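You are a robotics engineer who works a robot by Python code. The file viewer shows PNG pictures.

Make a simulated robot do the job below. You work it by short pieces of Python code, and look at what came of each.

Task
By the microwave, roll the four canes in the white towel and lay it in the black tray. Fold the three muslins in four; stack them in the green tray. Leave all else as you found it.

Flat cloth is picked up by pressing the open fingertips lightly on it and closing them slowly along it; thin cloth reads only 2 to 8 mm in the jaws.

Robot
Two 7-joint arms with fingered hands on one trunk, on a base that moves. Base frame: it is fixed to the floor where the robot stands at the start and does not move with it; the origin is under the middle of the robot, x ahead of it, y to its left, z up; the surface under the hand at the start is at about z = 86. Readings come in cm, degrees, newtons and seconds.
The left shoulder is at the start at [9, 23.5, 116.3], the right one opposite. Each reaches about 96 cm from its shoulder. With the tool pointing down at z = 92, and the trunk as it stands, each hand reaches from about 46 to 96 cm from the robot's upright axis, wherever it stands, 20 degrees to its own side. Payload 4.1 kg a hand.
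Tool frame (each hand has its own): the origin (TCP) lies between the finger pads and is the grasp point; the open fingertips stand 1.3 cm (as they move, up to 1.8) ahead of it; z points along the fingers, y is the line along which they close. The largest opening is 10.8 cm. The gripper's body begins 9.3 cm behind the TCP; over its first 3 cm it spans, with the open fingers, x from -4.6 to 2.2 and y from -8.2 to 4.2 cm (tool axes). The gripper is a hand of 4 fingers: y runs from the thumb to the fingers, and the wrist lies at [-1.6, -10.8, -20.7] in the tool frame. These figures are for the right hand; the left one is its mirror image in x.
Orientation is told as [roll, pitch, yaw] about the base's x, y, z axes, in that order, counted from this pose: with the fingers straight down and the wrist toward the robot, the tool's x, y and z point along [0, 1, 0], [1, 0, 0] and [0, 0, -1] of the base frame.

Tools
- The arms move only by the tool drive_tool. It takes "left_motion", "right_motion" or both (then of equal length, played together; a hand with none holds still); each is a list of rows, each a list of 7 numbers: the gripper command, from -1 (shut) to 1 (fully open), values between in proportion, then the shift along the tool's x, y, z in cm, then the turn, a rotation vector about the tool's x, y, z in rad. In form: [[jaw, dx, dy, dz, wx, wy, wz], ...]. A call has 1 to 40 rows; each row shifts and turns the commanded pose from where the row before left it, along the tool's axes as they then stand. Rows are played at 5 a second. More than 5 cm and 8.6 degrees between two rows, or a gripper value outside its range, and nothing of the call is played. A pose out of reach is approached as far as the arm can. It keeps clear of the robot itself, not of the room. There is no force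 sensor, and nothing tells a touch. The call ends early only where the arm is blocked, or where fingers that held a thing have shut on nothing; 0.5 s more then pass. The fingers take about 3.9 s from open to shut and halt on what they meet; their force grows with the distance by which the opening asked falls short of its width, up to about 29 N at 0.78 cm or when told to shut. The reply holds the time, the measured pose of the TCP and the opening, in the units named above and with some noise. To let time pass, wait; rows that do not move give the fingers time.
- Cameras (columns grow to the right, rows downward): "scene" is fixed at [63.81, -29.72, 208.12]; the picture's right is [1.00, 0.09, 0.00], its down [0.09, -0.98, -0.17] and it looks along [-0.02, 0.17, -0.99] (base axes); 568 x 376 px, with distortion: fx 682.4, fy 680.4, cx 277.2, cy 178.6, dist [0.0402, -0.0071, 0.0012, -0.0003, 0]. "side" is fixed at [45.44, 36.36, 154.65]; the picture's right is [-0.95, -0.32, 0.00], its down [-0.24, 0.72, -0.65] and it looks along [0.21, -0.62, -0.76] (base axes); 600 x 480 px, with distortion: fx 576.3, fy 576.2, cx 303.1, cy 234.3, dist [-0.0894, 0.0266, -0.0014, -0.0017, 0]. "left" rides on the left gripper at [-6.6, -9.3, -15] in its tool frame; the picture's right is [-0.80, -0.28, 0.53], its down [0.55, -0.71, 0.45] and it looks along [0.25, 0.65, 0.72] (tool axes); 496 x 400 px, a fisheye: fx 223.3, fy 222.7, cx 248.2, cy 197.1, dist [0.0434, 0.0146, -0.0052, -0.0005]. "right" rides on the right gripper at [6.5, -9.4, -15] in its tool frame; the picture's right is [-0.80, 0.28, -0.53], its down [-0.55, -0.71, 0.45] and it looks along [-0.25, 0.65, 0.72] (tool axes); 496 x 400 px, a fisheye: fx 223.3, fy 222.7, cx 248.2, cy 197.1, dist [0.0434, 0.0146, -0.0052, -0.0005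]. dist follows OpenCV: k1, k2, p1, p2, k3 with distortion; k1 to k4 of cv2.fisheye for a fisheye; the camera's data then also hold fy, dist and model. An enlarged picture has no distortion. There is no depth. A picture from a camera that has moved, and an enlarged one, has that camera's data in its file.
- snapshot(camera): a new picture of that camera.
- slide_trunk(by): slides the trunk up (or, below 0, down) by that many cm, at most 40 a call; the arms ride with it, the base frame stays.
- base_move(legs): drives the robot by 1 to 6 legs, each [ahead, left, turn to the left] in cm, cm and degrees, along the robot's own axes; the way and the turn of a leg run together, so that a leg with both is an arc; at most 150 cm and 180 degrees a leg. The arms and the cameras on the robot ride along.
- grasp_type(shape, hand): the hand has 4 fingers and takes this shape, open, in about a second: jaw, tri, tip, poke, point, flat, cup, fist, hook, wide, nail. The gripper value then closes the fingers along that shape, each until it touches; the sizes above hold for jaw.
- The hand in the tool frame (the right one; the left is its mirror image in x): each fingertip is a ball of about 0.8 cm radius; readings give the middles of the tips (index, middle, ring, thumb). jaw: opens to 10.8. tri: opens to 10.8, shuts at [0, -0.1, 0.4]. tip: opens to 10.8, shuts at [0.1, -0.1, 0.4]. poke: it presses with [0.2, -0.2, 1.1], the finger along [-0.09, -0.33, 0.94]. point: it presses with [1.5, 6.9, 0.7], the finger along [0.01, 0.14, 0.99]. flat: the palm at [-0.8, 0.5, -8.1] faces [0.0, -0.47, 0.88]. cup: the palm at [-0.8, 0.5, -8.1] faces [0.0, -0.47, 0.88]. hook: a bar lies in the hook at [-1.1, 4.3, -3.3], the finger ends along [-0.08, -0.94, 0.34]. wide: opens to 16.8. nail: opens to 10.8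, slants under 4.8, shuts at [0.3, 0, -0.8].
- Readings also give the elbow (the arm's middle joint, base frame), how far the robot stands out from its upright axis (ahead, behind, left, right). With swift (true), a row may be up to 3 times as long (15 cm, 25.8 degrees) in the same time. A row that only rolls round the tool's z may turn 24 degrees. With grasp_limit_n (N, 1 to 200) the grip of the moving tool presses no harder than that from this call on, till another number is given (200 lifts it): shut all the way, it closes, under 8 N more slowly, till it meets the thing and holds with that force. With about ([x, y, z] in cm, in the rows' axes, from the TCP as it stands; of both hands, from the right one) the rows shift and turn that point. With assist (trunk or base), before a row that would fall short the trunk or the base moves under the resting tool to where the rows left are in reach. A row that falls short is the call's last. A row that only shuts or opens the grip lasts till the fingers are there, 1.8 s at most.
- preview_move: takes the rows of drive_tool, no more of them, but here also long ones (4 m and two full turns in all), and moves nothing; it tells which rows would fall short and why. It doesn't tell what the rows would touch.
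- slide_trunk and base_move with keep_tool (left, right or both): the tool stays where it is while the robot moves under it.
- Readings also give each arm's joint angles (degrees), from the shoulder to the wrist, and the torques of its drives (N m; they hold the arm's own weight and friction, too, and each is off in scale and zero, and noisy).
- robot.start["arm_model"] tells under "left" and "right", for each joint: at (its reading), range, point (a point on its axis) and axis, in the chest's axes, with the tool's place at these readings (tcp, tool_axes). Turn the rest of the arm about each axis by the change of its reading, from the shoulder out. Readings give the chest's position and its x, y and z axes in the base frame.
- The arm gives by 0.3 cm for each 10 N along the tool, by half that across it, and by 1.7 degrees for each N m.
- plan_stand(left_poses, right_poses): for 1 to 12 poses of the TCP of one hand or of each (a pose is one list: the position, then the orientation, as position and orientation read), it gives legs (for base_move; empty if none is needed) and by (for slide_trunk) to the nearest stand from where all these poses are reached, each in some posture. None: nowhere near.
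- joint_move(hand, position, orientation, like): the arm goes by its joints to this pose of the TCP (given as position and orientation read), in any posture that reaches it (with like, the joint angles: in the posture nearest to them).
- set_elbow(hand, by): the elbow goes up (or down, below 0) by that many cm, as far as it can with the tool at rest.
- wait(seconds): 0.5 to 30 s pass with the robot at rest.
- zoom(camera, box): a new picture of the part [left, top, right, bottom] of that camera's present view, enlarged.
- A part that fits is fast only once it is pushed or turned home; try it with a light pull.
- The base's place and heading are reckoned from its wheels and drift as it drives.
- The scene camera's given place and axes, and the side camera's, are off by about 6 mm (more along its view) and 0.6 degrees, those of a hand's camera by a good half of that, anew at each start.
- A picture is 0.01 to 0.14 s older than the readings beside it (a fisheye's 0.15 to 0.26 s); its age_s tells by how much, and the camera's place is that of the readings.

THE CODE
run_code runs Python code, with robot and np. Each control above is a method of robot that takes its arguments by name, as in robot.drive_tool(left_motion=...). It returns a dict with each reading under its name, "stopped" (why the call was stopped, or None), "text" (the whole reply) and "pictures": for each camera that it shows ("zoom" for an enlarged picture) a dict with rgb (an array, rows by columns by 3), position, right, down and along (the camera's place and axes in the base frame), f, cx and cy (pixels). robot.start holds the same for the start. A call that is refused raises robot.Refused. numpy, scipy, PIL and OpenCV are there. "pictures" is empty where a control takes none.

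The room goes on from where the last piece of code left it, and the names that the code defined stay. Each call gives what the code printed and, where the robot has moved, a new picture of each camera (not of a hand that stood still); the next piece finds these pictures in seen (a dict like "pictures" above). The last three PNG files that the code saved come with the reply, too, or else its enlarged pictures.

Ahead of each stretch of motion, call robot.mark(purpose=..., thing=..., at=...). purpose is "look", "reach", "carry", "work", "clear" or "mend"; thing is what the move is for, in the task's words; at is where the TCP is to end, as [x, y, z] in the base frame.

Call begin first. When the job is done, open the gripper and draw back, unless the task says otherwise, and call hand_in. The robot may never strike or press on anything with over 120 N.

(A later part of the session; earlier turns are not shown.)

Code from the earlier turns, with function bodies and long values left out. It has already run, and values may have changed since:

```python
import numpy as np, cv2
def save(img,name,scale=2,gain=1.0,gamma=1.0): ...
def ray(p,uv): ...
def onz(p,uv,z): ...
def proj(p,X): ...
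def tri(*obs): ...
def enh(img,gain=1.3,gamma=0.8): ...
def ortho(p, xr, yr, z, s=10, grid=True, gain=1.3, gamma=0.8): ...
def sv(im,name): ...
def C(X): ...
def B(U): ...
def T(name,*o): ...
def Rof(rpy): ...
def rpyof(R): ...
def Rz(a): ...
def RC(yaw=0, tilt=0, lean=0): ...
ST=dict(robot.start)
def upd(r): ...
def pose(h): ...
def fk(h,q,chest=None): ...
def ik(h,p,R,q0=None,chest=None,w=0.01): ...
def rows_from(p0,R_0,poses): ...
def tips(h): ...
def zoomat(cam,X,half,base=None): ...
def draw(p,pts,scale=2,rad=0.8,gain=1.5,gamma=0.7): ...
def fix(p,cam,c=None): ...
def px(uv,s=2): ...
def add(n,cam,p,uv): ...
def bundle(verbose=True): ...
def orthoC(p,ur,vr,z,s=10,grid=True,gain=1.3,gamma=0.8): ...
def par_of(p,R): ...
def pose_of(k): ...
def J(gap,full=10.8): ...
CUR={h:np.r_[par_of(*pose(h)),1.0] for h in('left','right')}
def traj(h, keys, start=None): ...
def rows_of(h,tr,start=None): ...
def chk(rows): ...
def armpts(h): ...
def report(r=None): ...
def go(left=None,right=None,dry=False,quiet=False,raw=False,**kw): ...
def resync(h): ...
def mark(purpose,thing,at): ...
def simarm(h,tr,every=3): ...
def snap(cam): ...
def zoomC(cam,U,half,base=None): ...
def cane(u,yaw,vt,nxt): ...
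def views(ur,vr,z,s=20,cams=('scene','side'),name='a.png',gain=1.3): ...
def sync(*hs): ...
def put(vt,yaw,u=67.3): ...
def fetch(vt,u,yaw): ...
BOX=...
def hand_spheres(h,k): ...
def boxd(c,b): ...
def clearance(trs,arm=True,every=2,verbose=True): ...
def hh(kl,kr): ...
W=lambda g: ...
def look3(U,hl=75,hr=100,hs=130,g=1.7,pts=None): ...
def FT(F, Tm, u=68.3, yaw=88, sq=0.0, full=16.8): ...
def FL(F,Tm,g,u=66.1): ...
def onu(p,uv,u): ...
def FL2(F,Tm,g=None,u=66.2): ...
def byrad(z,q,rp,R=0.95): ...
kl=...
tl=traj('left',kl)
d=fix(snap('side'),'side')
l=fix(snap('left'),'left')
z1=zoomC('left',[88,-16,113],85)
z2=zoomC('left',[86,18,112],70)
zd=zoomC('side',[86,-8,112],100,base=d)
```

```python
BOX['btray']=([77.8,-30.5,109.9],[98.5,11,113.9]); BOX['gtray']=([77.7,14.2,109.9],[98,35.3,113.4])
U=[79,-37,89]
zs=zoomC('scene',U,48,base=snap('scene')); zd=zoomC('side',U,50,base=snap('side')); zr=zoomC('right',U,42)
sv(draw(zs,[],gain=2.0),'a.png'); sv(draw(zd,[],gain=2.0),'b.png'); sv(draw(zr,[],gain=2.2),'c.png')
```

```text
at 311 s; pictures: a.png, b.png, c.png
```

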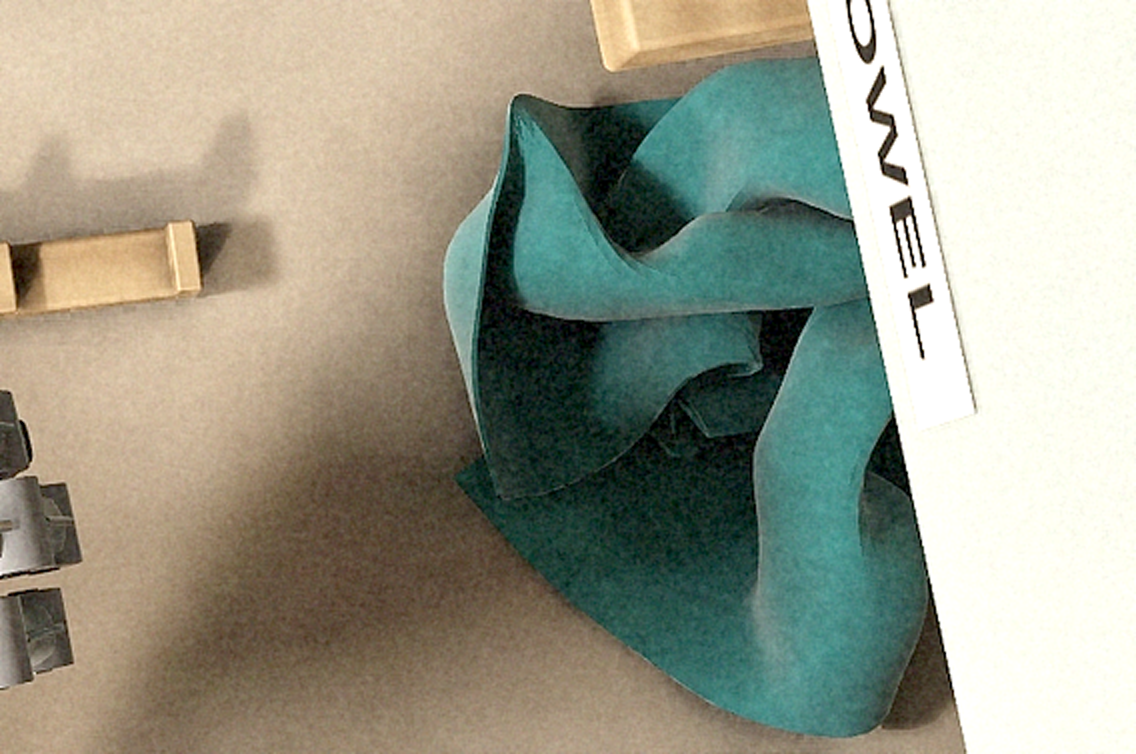

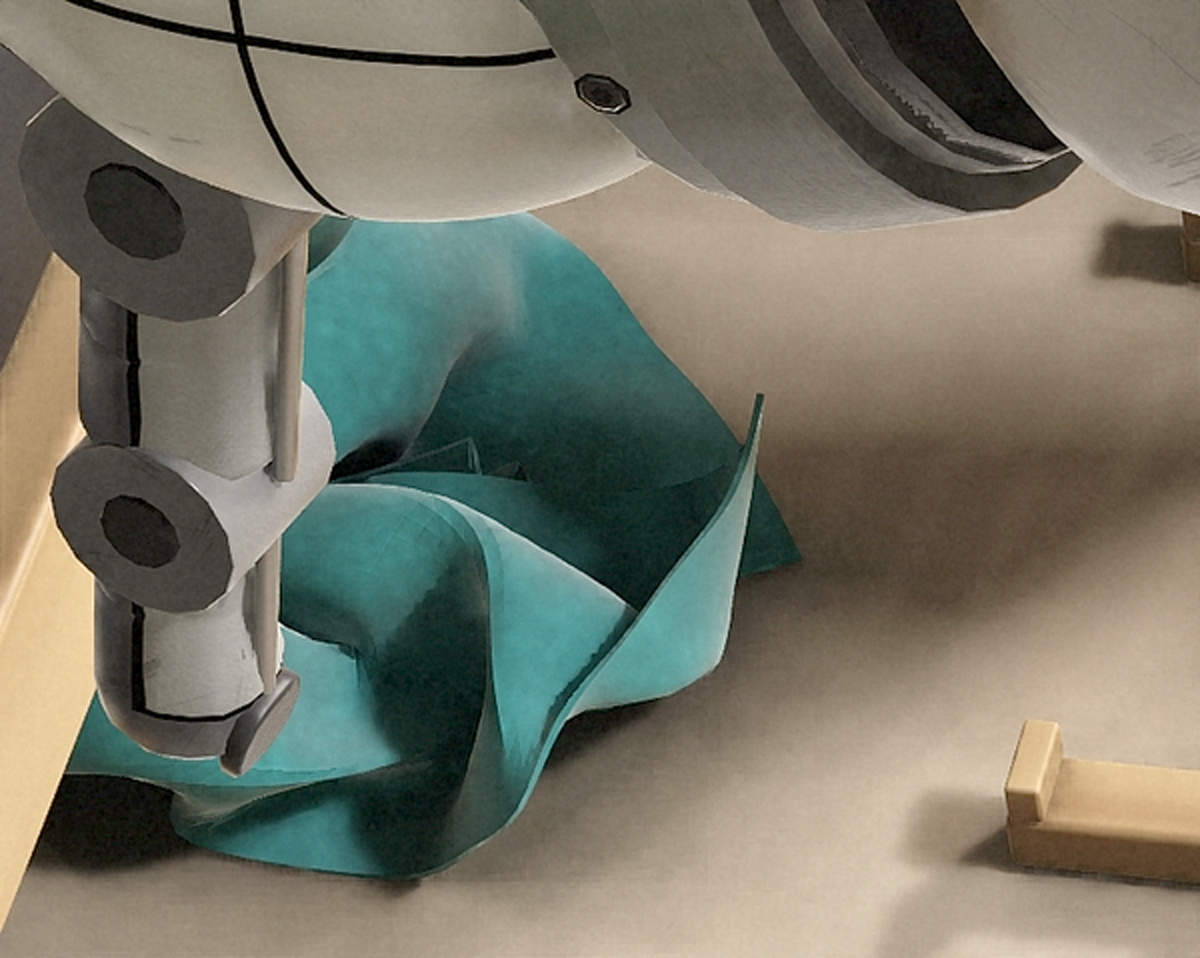

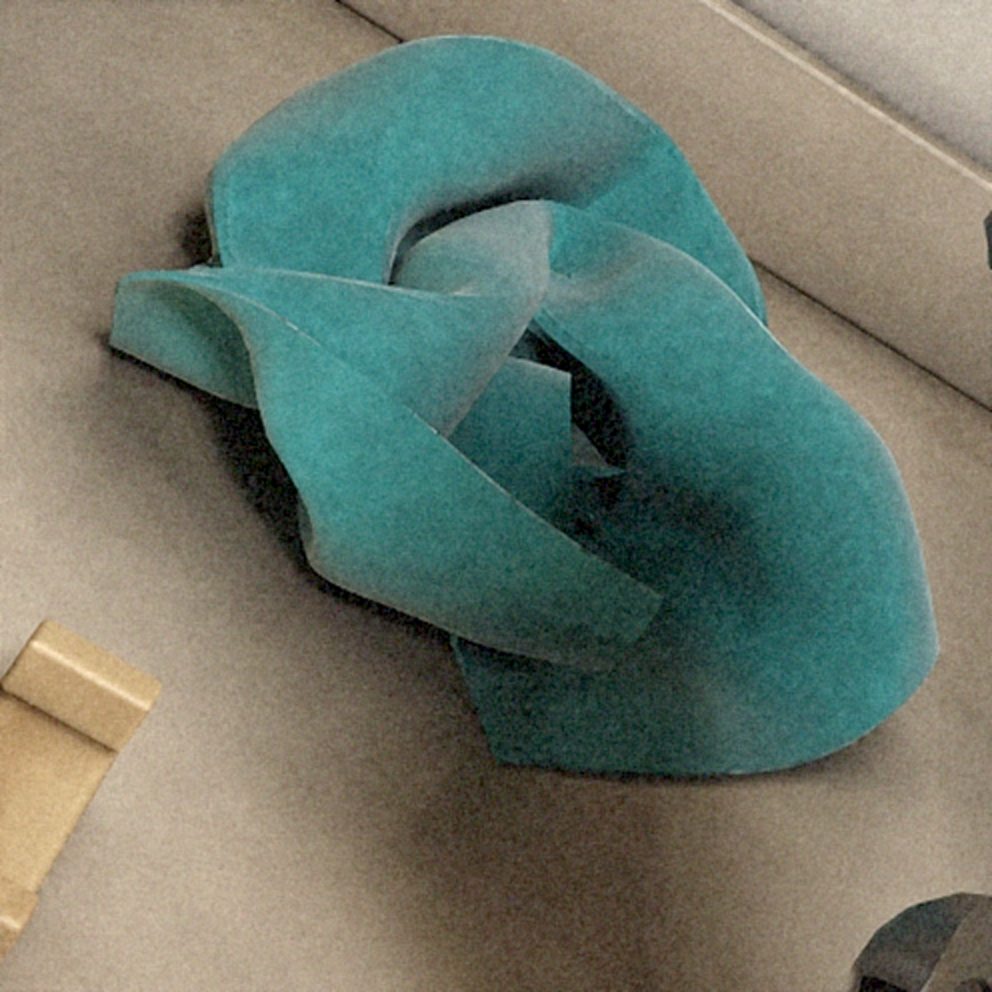

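```python
T('raised',(zs,px([499,498])),(zd,px([760,396])),(zr,px([664,600])))
T('flat',(zs,px([456,477])),(zd,px([801,561])),(zr,px([497,762])))
T('edge pt',(zs,px([480,300])),(zd,px([640,605])),(zr,px([440,435])))
T('low pt',(zs,px([447,270])),(zd,px([722,662])),(zr,px([315,570])))
for uv in [(625,645),(600,668),(520,660)]: print(onu(zr,px(uv),77.3),onu(zr,px(uv),78.5))
T('edge far',(zs,px([515,100])),(zr,px([120,285])))
```

```text
raised [ 83.94 -19.94  89.3 ] ctr [ 76.83 -39.25  89.3 ] [0.07, 0.11, 0.09]
flat [ 83.46 -19.36  85.93] ctr [ 76.5  -38.58  85.93] [0.03, 0.1, 0.09]
edge pt [ 83.68 -15.56  89.1 ] ctr [ 77.61 -34.94  89.1 ] [0.36, 0.52, 0.52]
low pt [ 82.75 -15.35  87.38] ctr [ 76.76 -34.51  87.38] [0.54, 0.17, 0.43]
[ 77.3        -39.43767442  88.43395349] [ 78.5        -39.74465116  87.79209302]
[ 77.3        -39.06732558  88.06360465] [ 78.5        -39.36034884  87.4077907 ]
[ 77.3        -37.95627907  87.32290698] [ 78.5        -38.20744186  86.63918605]
edge far [ 84.02 -10.9   88.23] ctr [ 79.05 -30.49  88.23] [0.03, 0.03]
at 311 s; pictures: none, as the robot has not moved
```

```python
print({k:v for k,v in ST.items() if 'stand' in k or 'chest' in k or 'trunk' in k or 'out' in k})
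def reach(h,k,q0=None):
    q=np.array(ST[h+'_joint angles']) if q0 is None else q0
    q,e=ik(h,*pose_of(list(k)),q0=q); pts=C(fk(h,q)[2])
    print(h,k,'e',round(e,2),'wrist',pts[5].round(0),'elbow',pts[3].round(0),q.round(0)); return q
q=None
for k in [[77.3,-37.9,88.3,0,12,0],[74,-38,108,10,30,0],[70,-28,126,45,40,-10],[60,-14,127,85,35,-20],[68,-16,116,90,15,-20],[69,-2,100,90,5,-20],[69,-16,88,90,-15,-20]]: q=reach('right',k,q)
q=None
for k in [[60,2,115,-40,25,10],[52,-4,102,-80,10,40],[54,-14,100,-90,0,45],[44,-16,116,-90,15,10],[44,-2,100,-90,5,10],[44,-16,88,-90,25,5]]: q=reach('left',k,q)
q=None
for k in [[50,-5,100,-30,25,0],[44.5,-9,86.5,0,40,0],[44.5,-9,86.5,0,55,-30]]: q=reach('left',k,q)
```

```text
{'trunk travel left (down, up)': [-65.6, 28.4], 'stands out': [83.0, 29.0, 46.0, 62.0], 'chest position': [0.5, -0.1, 114.93], 'chest axes': [[1.0, 0.0002, -0.0044], [-0.0002, 1.0, 0.0009], [0.0044, -0.0009, 1.0]], "left joints allow a turn about the tool's z of": [230.0, -100.0], "right joints allow a turn about the tool's z of": [80.0, -50.0]}
right [77.3, -37.9, 88.3, 0, 12, 0] e 0.0 wrist [ 62. -40. 106.] elbow [ 30. -50. 103.] [ 59.  41. -55.  80.  39. -51.  42.]
right [74, -38, 108, 10, 30, 0] e 0.0 wrist [ 55. -43. 121.] elbow [ 25. -56. 109.] [ 61.  55. -46. 100.  44. -46.  40.]
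right [70, -28, 126, 45, 40, -10] e 0.0 wrist [ 53. -42. 135.] elbow [ 28. -55. 116.] [ 72.  54. -33. 101.  80. -46.   3.]
right [60, -14, 127, 85, 35, -20] e 0.0 wrist [ 53. -34. 137.] elbow [ 32. -50. 115.] [ 74.  45. -24. 105. 105. -60. -24.]
right [68, -16, 116, 90, 15, -20] e 0.0 wrist [ 62. -32. 133.] elbow [ 36. -46. 116.] [ 79.  37. -34.  86. 103. -74. -45.]
right [69, -2, 100, 90, 5, -20] e 0.0 wrist [ 63. -15. 119.] elbow [ 39. -37. 109.] [ 75.  22. -50.  87.  82. -64. -37.]
right [69, -16, 88, 90, -15, -20] e 0.0 wrist [ 63. -21. 110.] elbow [ 36. -42. 107.] [ 70.  30. -60.  88.  75. -69. -45.]
left [60, 2, 115, -40, 25, 10] e 0.0 wrist [ 45.  12. 129.] elbow [48. 28. 99.] [  52.   33.  -13.  141.   35. -111.   32.]
left [52, -4, 102, -80, 10, 40] e 2.57 wrist [ 39.   5. 116.] elbow [27.  2. 85.] [  29.  -20.  -15.  141.   -7. -112.  -56.]
left [54, -14, 100, -90, 0, 45] e 0.0 wrist [ 41.  -3. 116.] elbow [27.  2. 85.] [  31.  -20.  -24.  130.   -6. -107.  -59.]
left [44, -16, 116, -90, 15, 10] e 0.0 wrist [ 42.  -0. 133.] elbow [ 49.  11. 101.] [  64.   10.  -15.  136.   64. -112.   20.]
left [44, -2, 100, -90, 5, 10] e 4.79 wrist [ 48.   9. 120.] elbow [43. 25. 90.] [  40.   23.  -11.  141.   72. -112.    2.]
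left [44, -16, 88, -90, 25, 5] e 0.0 wrist [ 44.   3. 102.] elbow [28. 22. 79.] [ 17.  10. -30. 135.  43. -80. -16.]
left [50, -5, 100, -30, 25, 0] e 1.78 wrist [ 36.   4. 114.] elbow [24.  3. 83.] [  24.  -20.  -23.  141.  -23. -107.   -3.]
left [44.5, -9, 86.5, 0, 40, 0] e 0.0 wrist [23. -7. 95.] elbow [16. 19. 77.] [  3.   2. -62. 119. -69. -87.  59.]
left [44.5, -9, 86.5, 0, 55, -30] e 0.0 wrist [24.  3. 87.] elbow [21. 35. 80.] [  5.  27. -66. 121. -77. -61. 102.]
at 311 s; pictures: none, as the robot has not moved
```

```python
q=None
for k in [[77.2,-38,88.4,-18,12,20],[74,-38,108,0,30,10],[70,-30,127,35,42,-5],[50,-20,127,85,30,-25],[45,-4,115,85,15,-35],[45,-18,100,85,5,-35],[45,-4,88,85,-15,-35],[45,-25,115,85,15,-35],[45,-25,88,85,20,-35]]: q=reach('right',k,q)
q=None
for k in [[62,0,112,-55,15,0],[58,-10,104,-85,5,-25],[54,-20,100,-90,0,-35],[69,-4,115,-90,15,20],[69,-18,100,-90,5,20],[69,-4,88,-90,20,20],[69,-25,88,-90,-20,20]]: q=reach('left',k,q)
kr=[(7,[74,-38,94.5,-12,20,12,J(3.4)]),(4,[77.2,-38.0,91,-18,12,20]),(4,[77.3,-38.0,88.4,-18,12,20])]
kl=[(15,[62,0,110,-60,12,-5,J(6)])]
clearance({'left':traj('left',kl),'right':traj('right',kr)},every=2)
def tipsat(h,k,gap):
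    p,R=pose_of(k); m=np.array([1 if h=='right' else -1,1,1]); g=gap/2+0.75
    t=np.array([[0.9,g,0.4],[-1,g,0.4],[-2.8,g,0],[0.1-0.8*gap/10.8,-g-0.1,0.3]])*m
    return C(p+t@R.T)
print(tipsat('right',[77.3,-38.0,88.4,-18,12,20],3.4).round(1)); print(tipsat('right',[77.3,-38.0,88.4,-18,12,20],0.2).round(1))
```

```text
right [77.2, -38, 88.4, -18, 12, 20] e 0.0 wrist [ 61. -42. 105.] elbow [ 28. -50. 100.] [ 53.  40. -48.  82.  36. -49.  62.]
right [74, -38, 108, 0, 30, 10] e 0.0 wrist [ 55. -43. 120.] elbow [ 25. -56. 109.] [ 59.  55. -45. 100.  41. -46.  50.]
right [70, -30, 127, 35, 42, -5] e 0.0 wrist [ 52. -42. 135.] elbow [ 26. -56. 117.] [ 72.  58. -37. 103.  73. -42.  16.]
right [50, -20, 127, 85, 30, -25] e 0.0 wrist [ 41. -38. 138.] elbow [ 24. -58. 116.] [ 67.  60. -16. 123. 110. -59. -18.]
right [45, -4, 115, 85, 15, -35] e 1.53 wrist [ 35. -18. 130.] elbow [ 37. -27.  97.] [  59.    1.  -17.  141.   54. -112.  -10.]
right [45, -18, 100, 85, 5, -35] e 3.71 wrist [ 38. -30. 117.] elbow [ 25. -34.  86.] [  35.   10.   -7.  141.   59. -112.  -40.]
right [45, -4, 88, 85, -15, -35] e 0.0 wrist [ 34.  -9. 108.] elbow [ 23. -29.  83.] [  32.    5.  -54.  134.   18. -107.  -34.]
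right [45, -25, 115, 85, 15, -35] e 0.26 wrist [ 33. -39. 130.] elbow [ 20. -57. 104.] [ 46.  54.  -1. 141.  94. -76. -23.]
right [45, -25, 88, 85, 20, -35] e 0.0 wrist [ 33. -40. 101.] elbow [  4. -51.  87.] [  9.  43. -14. 139.  73. -59. -54.]
left [62, 0, 112, -55, 15, 0] e 0.0 wrist [ 54.  14. 129.] elbow [ 42.  46. 126.] [ 85.  79. -69. 130.  73. -45.  43.]
left [58, -10, 104, -85, 5, -25] e 0.0 wrist [ 67.   3. 121.] elbow [ 51.  33. 115.] [ 74.  51. -52. 100. 118. -66.  -3.]
left [54, -20, 100, -90, 0, -35] e 0.0 wrist [ 67.  -9. 116.] elbow [ 53.  22. 113.] [ 77.  34. -56.  87. 119. -70.  -1.]
left [69, -4, 115, -90, 15, 20] e 0.0 wrist [ 63.  12. 132.] elbow [ 48.  39. 119.] [ 74.  63. -44. 110.  92. -56. -15.]
left [69, -18, 100, -90, 5, 20] e 0.0 wrist [ 63.  -5. 119.] elbow [ 52.  26. 112.] [ 74.  40. -60. 101.  68. -56.  -6.]
left [69, -4, 88, -90, 20, 20] e 0.0 wrist [ 63.  13. 103.] elbow [ 44.  42. 104.] [ 49.  57. -55. 110.  71. -30. -20.]
left [69, -25, 88, -90, -20, 20] e 0.0 wrist [ 63. -22. 110.] elbow [ 51.  10. 111.] [ 82.  18. -74.  74.  67. -67. -11.]
close: {('right', 'mw'): (2.9, 10, 9), ('right', 'teal'): (3.7, 14, 0)} hands (26.3, 2, (np.int64(10), np.int64(10)))
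[[ 79.9 -37.8  88.8]
 [ 79.5 -39.6  88.2]
 [ 79.  -41.3  88. ]
 [ 75.  -37.3  87.5]]
[[ 78.4 -37.3  88.5]
 [ 78.  -39.1  87.9]
 [ 77.5 -40.8  87.6]
 [ 76.5 -37.6  88. ]]
at 311 s; pictures: none, as the robot has not moved
```

```python
sync('left','right'); CUR['right'][6]=J(5)
mark('reach','teal muslin',[77.3,-38,88.4])
upd(robot.grasp_type(shape='jaw',hand='left')); CUR['left'][6]=1.0
kr=[(7,[74,-38,94.5,-13,20,14,J(3.4)]),(4,[77.1,-37.9,91,-20,12,24]),(4,[77.25,-37.9,88.45,-20,12,24])]
kl=[(5,[69,-5,119,-20,28,0,J(9)]),(10,[62,0,110,-60,12,-5,J(6)])]
go(left=kl,right=kr,grasp_limit_n=200)
U=[77.3,-38,88.5]
zr=zoomC('right',U,42); zd=zoomC('side',U,40,base=snap('side')); zl=zoomC('left',U,35)
sv(draw(zr,tips('right'),gain=2.2),'a.png'); sv(draw(zd,tips('right'),gain=2.0),'b.png'); sv(draw(zl,tips('right'),gain=2.0),'c.png')
print(C(tips('right')).round(1))
```

```text
t 316.2 wall 6.8 stopped None
left [ 6.21e+01 -1.00e-01  1.10e+02 -6.02e+01  1.21e+01 -4.90e+00] err [ 0.09 -0.06  0.05 -0.2   0.1   0.1 ] gap 6.05 elbow [ 42.  46. 126.] q [86.8, 78.8, -71.0, 126.0, 88.8, -41.0, 28.4]
right [ 77.3 -38.   88.5 -20.3  12.1  23.9] err [ 0.03 -0.1   0.02 -0.3   0.1  -0.1 ] gap 3.5 elbow [ 27. -51. 101.] q [52.4, 42.1, -49.4, 83.2, 35.8, -45.9, 66.8]
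[[ 79.8 -37.9  89. ]
 [ 79.4 -39.5  88.3]
 [ 79.  -41.4  87.9]
 [ 75.1 -37.2  87.6]]
at 316 s; pictures: scene, right, left, side, a.png, b.png, c.png
```

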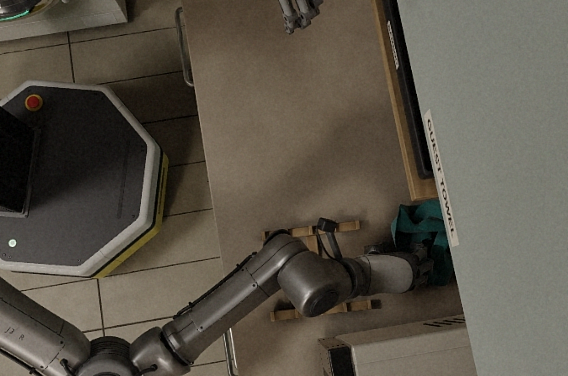

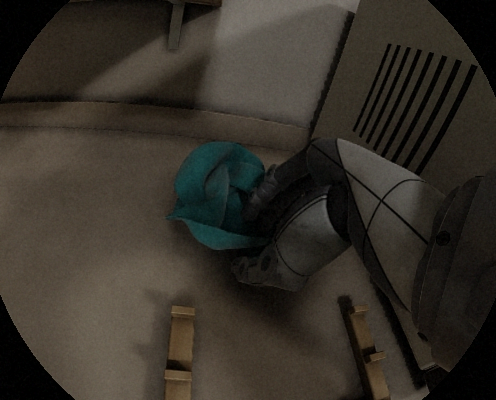

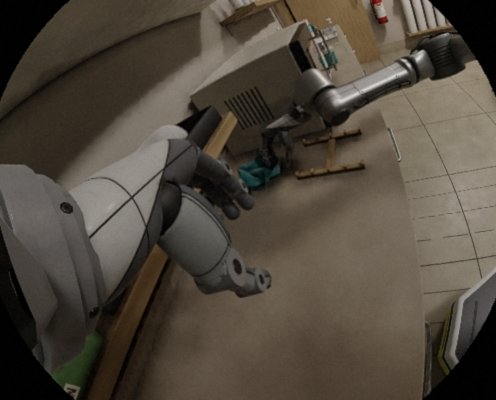

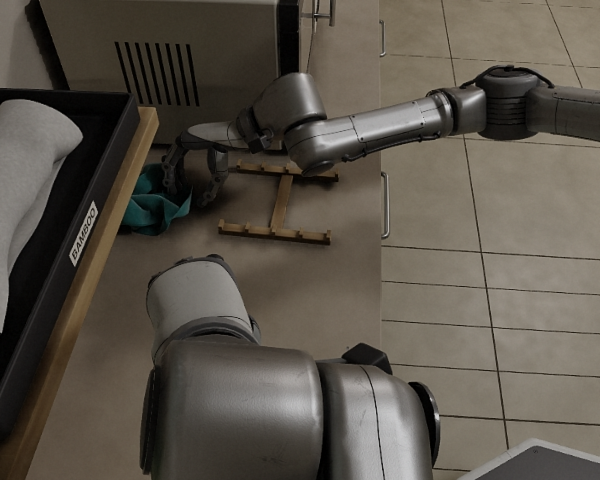

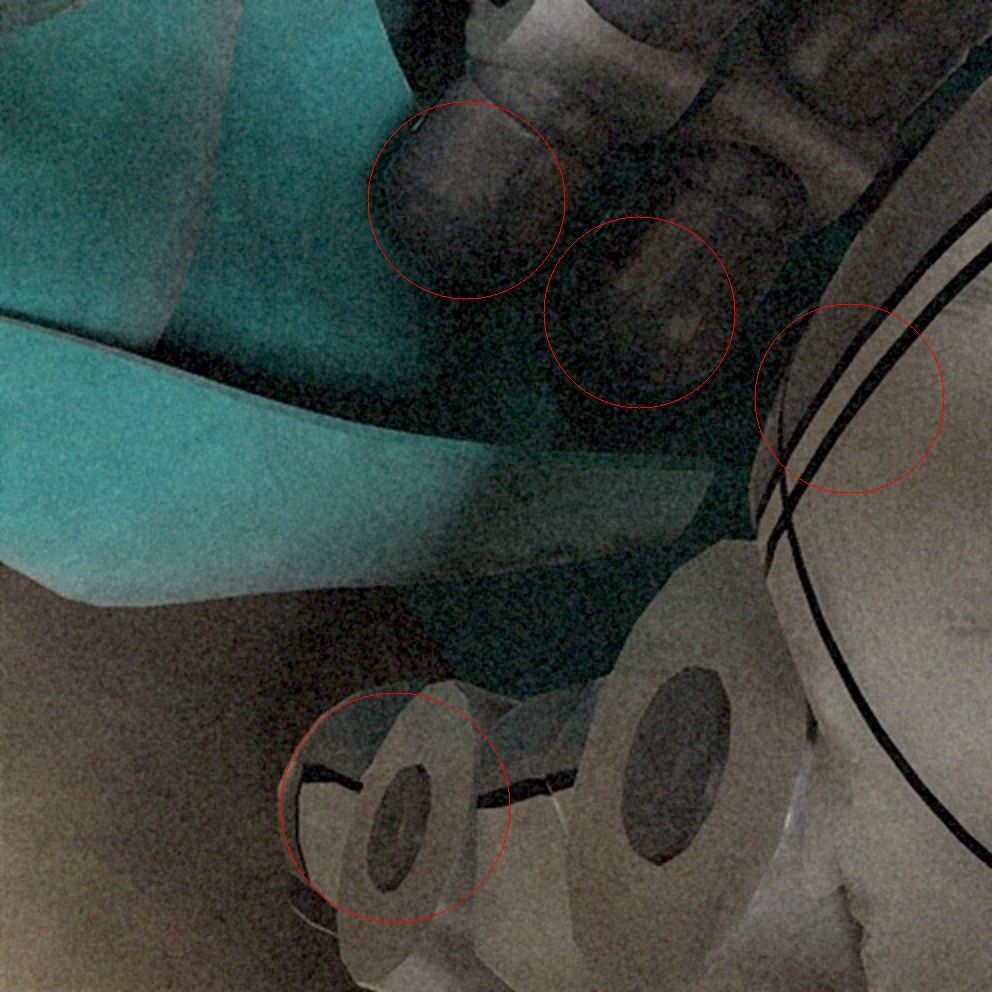

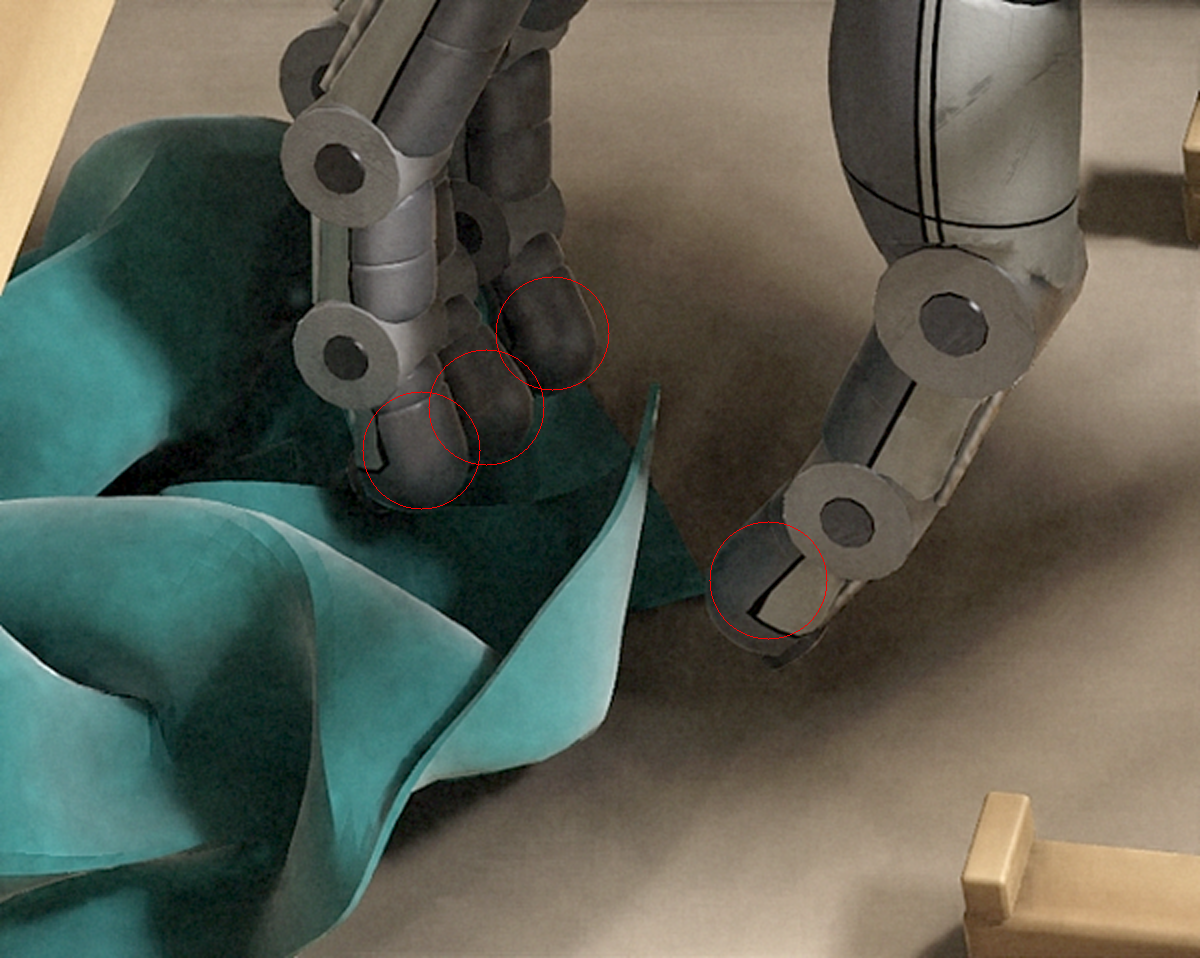

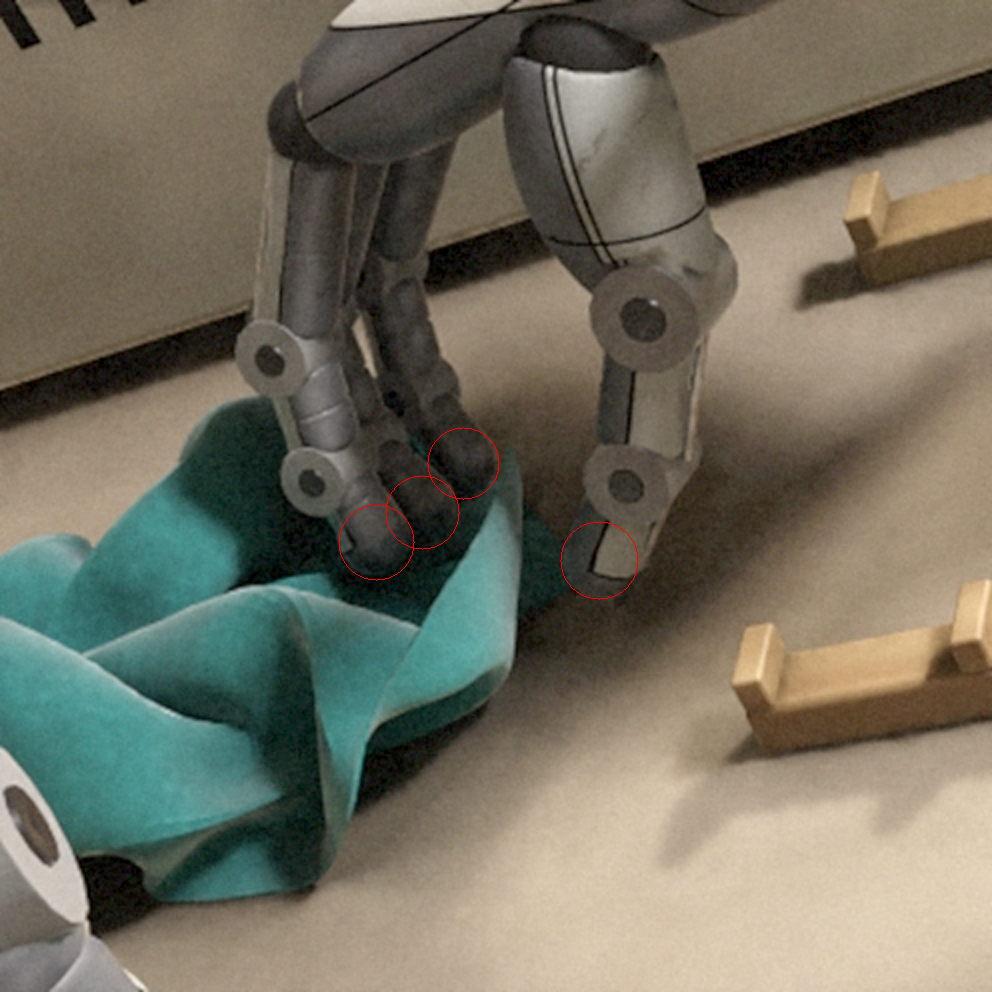

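```python
def sgo(**kw):
    try: return go(**kw)
    except Exception as e: print('EXC',e)
mark('reach','teal muslin',[77.2,-37.9,88.25])
sgo(right=[(6,[77.2,-37.8,88.25,-20,12,24,-1]),(3,[77.2,-37.8,88.25,-20,12,24,-1])],grasp_limit_n=200)
print(ST['right_fingertips'])
mark('carry','teal muslin',[78,-37.5,99])
sgo(right=[(8,[78,-37.5,99,-8,22,10,-1])])
U=[78,-37,95]
zr=zoomC('right',U,90); zd=zoomC('side',U,70,base=snap('side')); zl=zoomC('left',U,55)
sv(draw(zr,tips('right'),gain=2.2),'a.png'); sv(draw(zd,tips('right'),gain=2.0),'b.png'); sv(draw(zl,tips('right'),gain=2.0),'c.png')
```

```text
t 319.8 wall 18.2 stopped None
left [ 62.1  -0.  110.  -60.2  12.1  -5. ] err [ 0.07 -0.03  0.03 -0.2   0.1  -0.  ] gap 6.05 elbow [ 42.  46. 126.] q [86.7, 78.8, -71.0, 126.0, 88.7, -40.9, 28.5]
right [ 77.2 -37.9  88.2 -20.3  12.1  23.9] err [ 0.   -0.09 -0.03 -0.3   0.1  -0.1 ] gap 0.24 elbow [ 27. -51. 100.] q [52.2, 42.0, -49.4, 83.3, 35.5, -45.8, 67.0]
[[0.85, 0.96, 0.44], [-1.04, 0.54, 0.2], [-2.83, 0.38, 0.0], [0.34, 0.13, -0.05]]
t 321.9 wall 13.1 stopped None
left [ 62.1  -0.  110.  -60.2  12.1  -5. ] err [ 0.08 -0.03  0.02 -0.2   0.1  -0.  ] gap 6.05 elbow [ 42.  46. 126.] q [86.7, 78.8, -71.0, 126.1, 88.7, -40.9, 28.5]
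right [ 78.  -37.6  99.   -7.9  21.6   9.6] err [ 0.02 -0.06  0.03  0.1  -0.4  -0.4 ] gap 0.0 elbow [ 29. -52. 107.] q [61.2, 46.9, -52.5, 89.2, 35.4, -50.0, 57.6]
at 322 s; pictures: scene, right, side, a.png, b.png, c.png
```

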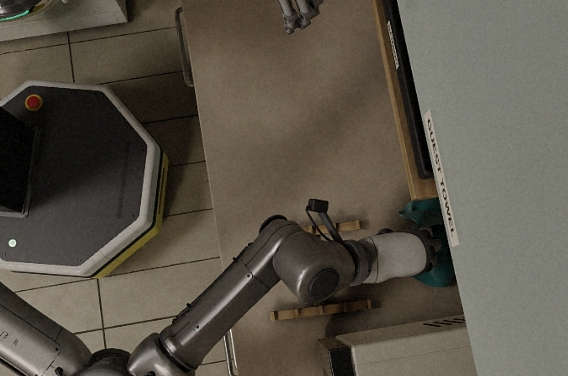

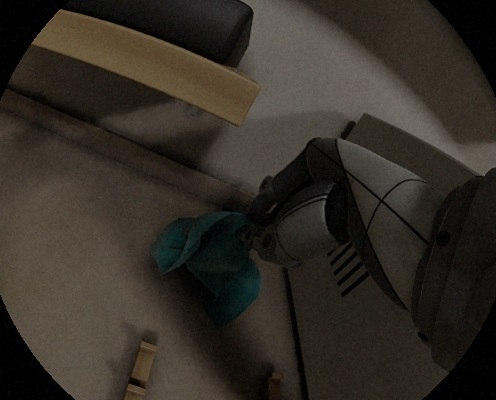

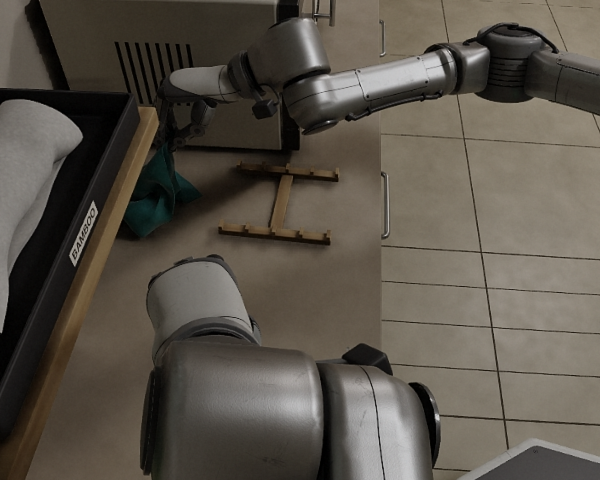

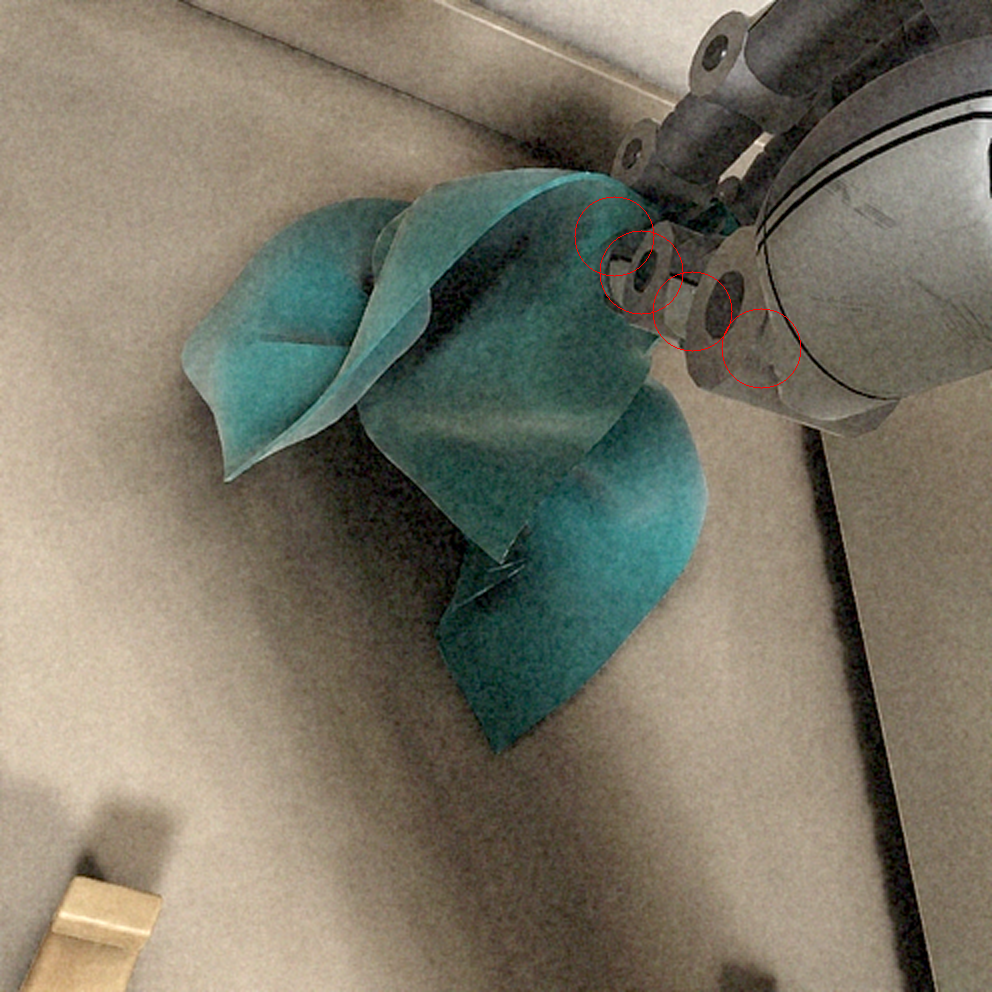

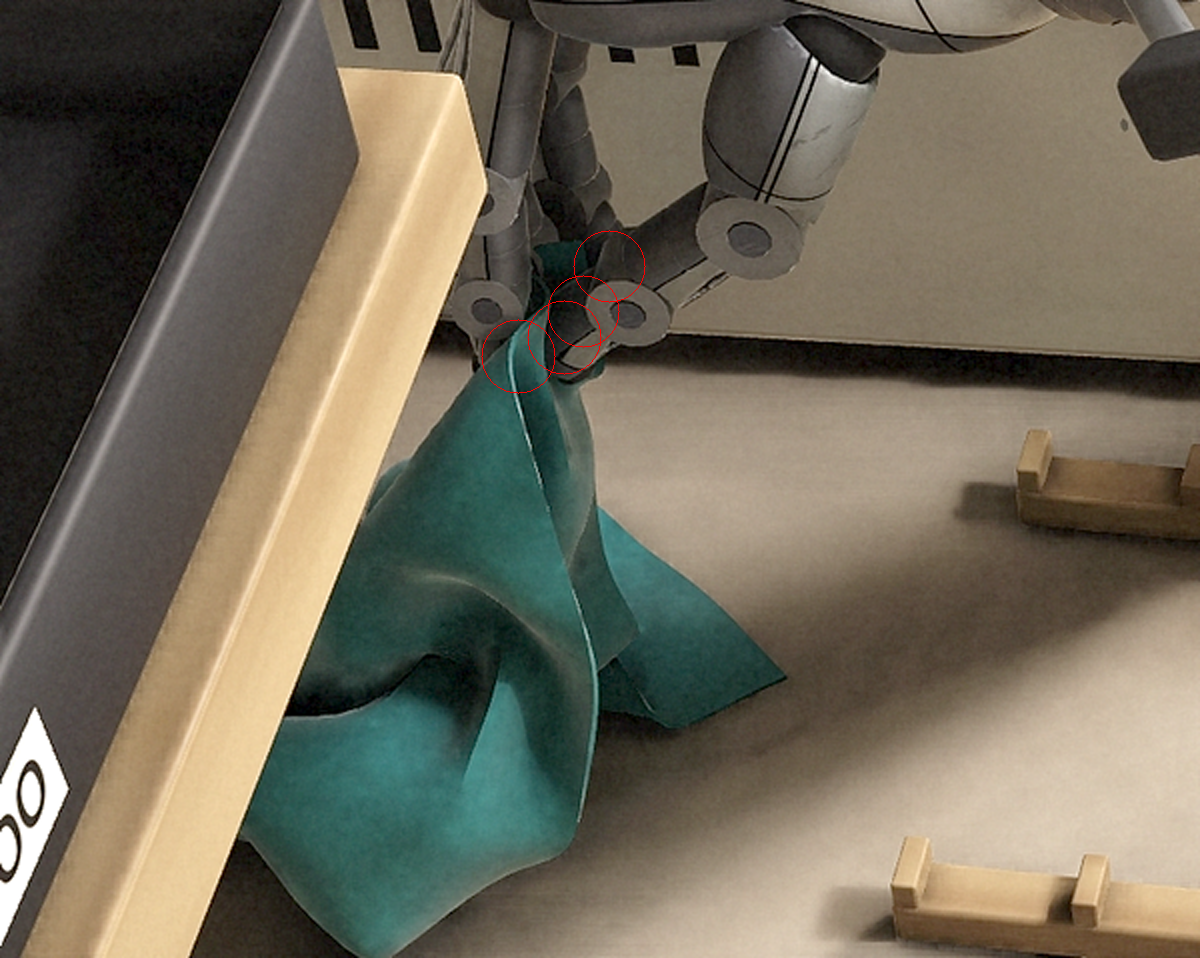

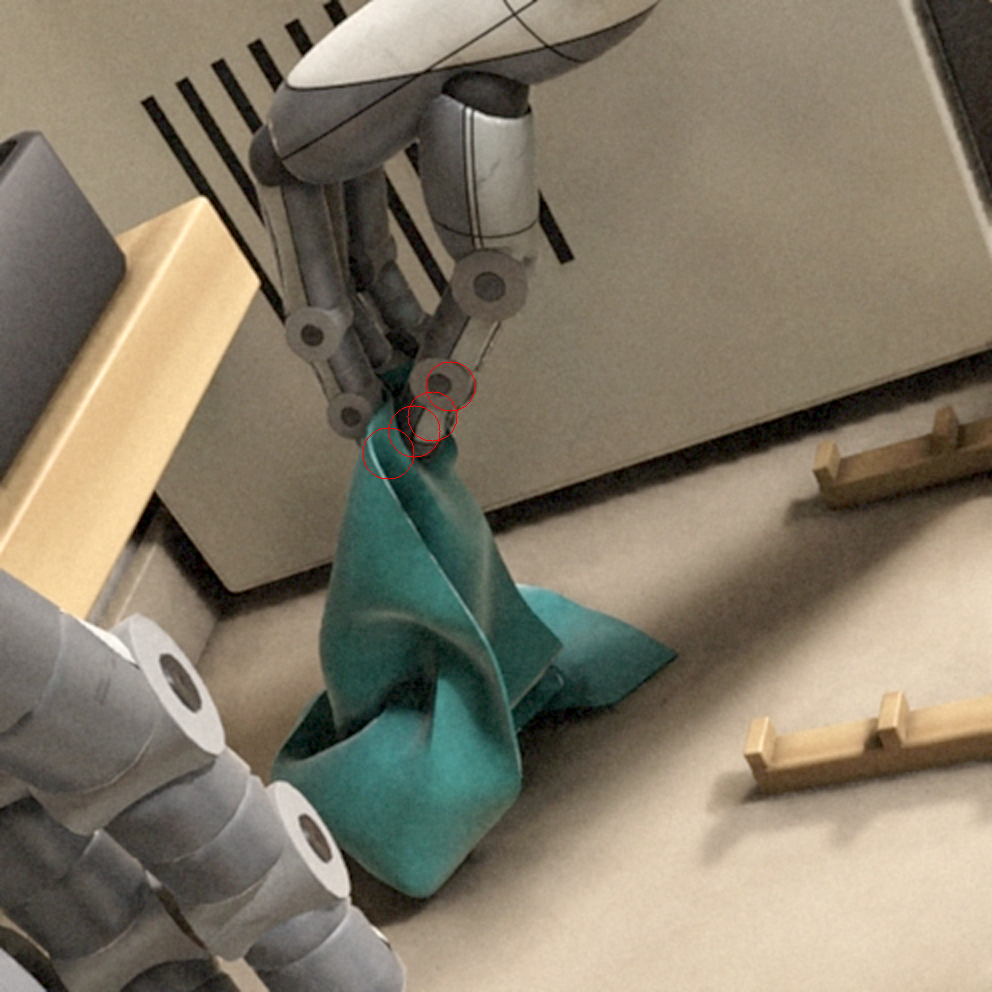

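```python
kr=[(7,[76,-38,111,5,30,3]),(9,[71,-35,126,30,40,-8])]
clearance({'right':traj('right',kr)},every=2)
mark('carry','teal muslin',[71,-35,126])
sgo(right=kr)
U=[73,-35,106]
zd=zoomC('side',U,130,base=snap('side')); zl=zoomC('left',U,115)
sv(draw(zd,tips('right'),gain=1.7),'b.png'); sv(draw(zl,tips('right'),gain=1.7),'c.png')
```

```text
close: {} hands (28.2, 2, (np.int64(4), np.int64(10)))
t 325.9 wall 17.9 stopped None
left [ 6.21e+01 -1.00e-01  1.10e+02 -6.02e+01  1.21e+01 -5.00e+00] err [ 0.06 -0.06  0.02 -0.2   0.1  -0.  ] gap 6.05 elbow [ 42.  46. 126.] q [86.6, 78.7, -71.1, 126.1, 88.5, -40.8, 28.5]
right [ 71.2 -35.  126.   29.9  39.7  -8. ] err [ 0.17  0.04  0.02 -0.1  -0.3  -0.  ] gap 0.0 elbow [ 23. -58. 121.] q [76.5, 65.4, -47.4, 102.2, 68.9, -37.0, 22.6]
at 327 s; pictures: scene, right, side, b.png, c.png
```

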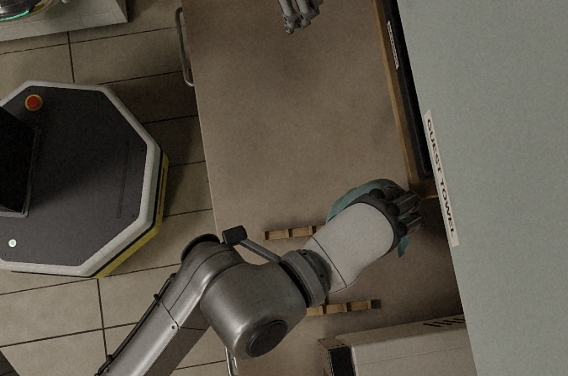

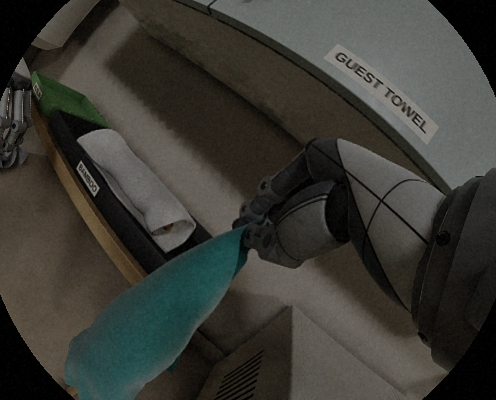

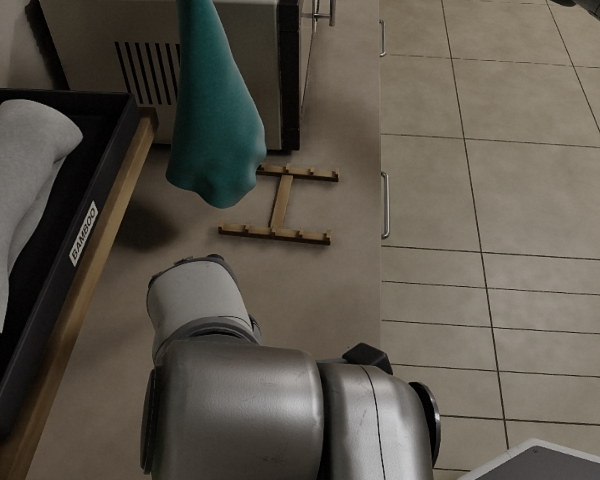

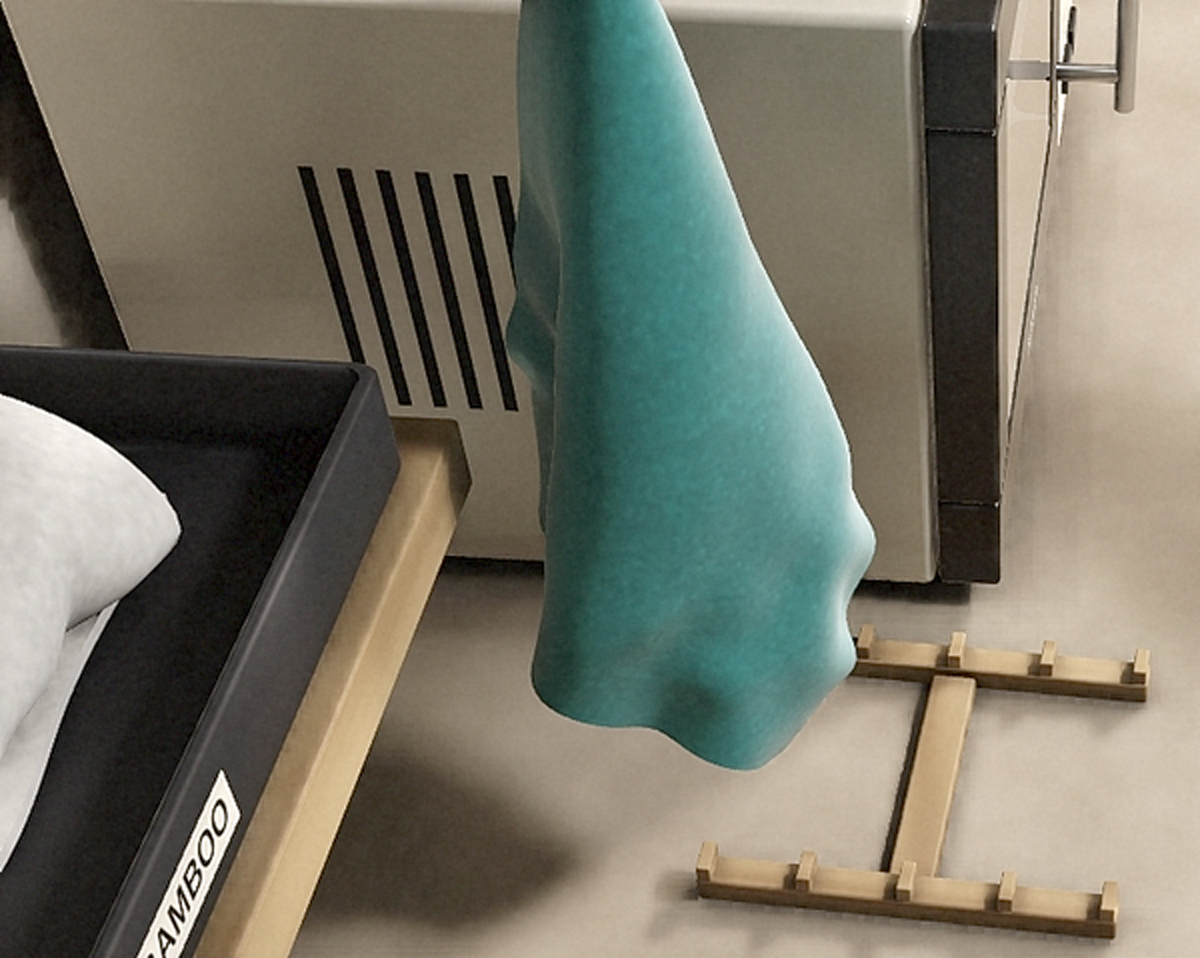

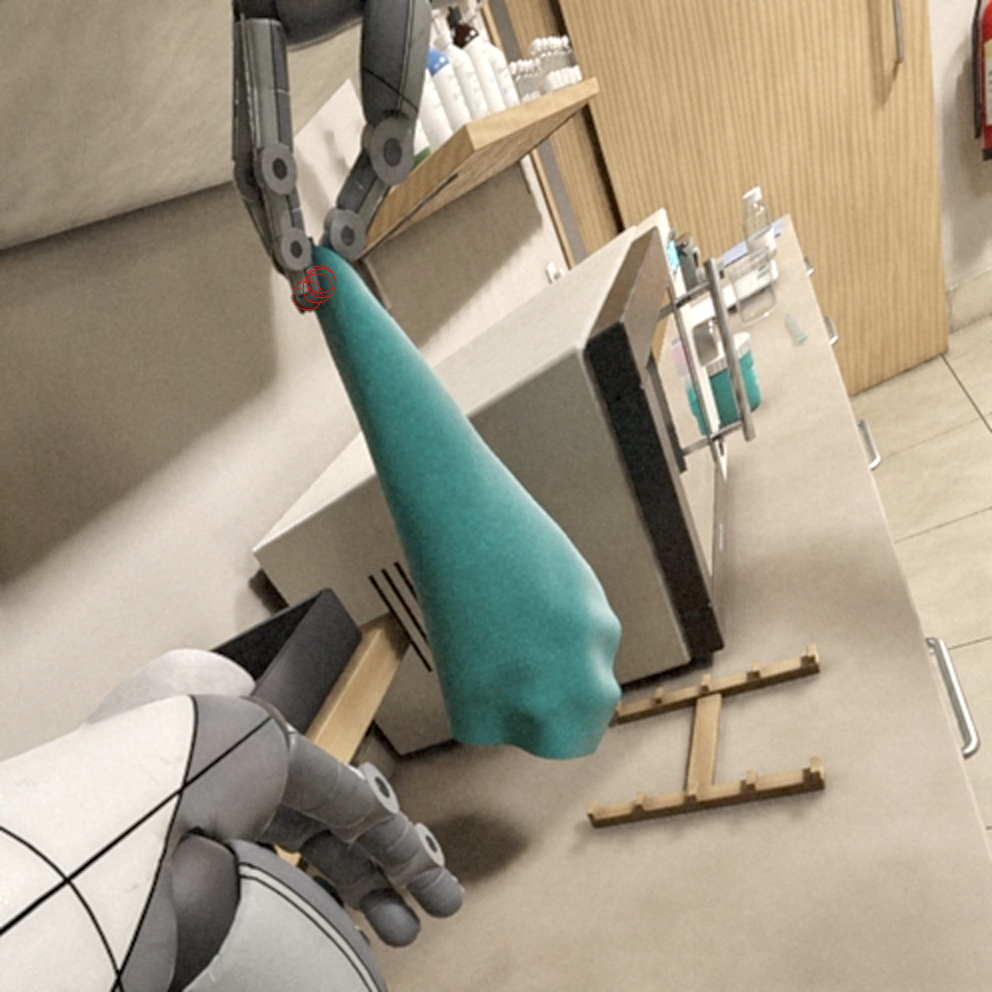

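```python
U=[72,-36,107]
zr=zoomC('right',[71,-36,108],90); zs=zoomC('scene',U,60,base=snap('scene'))
sv(draw(zr,[],gain=2.4),'a.png'); sv(draw(zs,[],gain=2.0),'b.png')
z3=zoomC('right',[86,-22,114],55); sv(draw(z3,[],gain=2.2),'c.png')
```

```text
at 330 s; pictures: a.png, b.png, c.png
```

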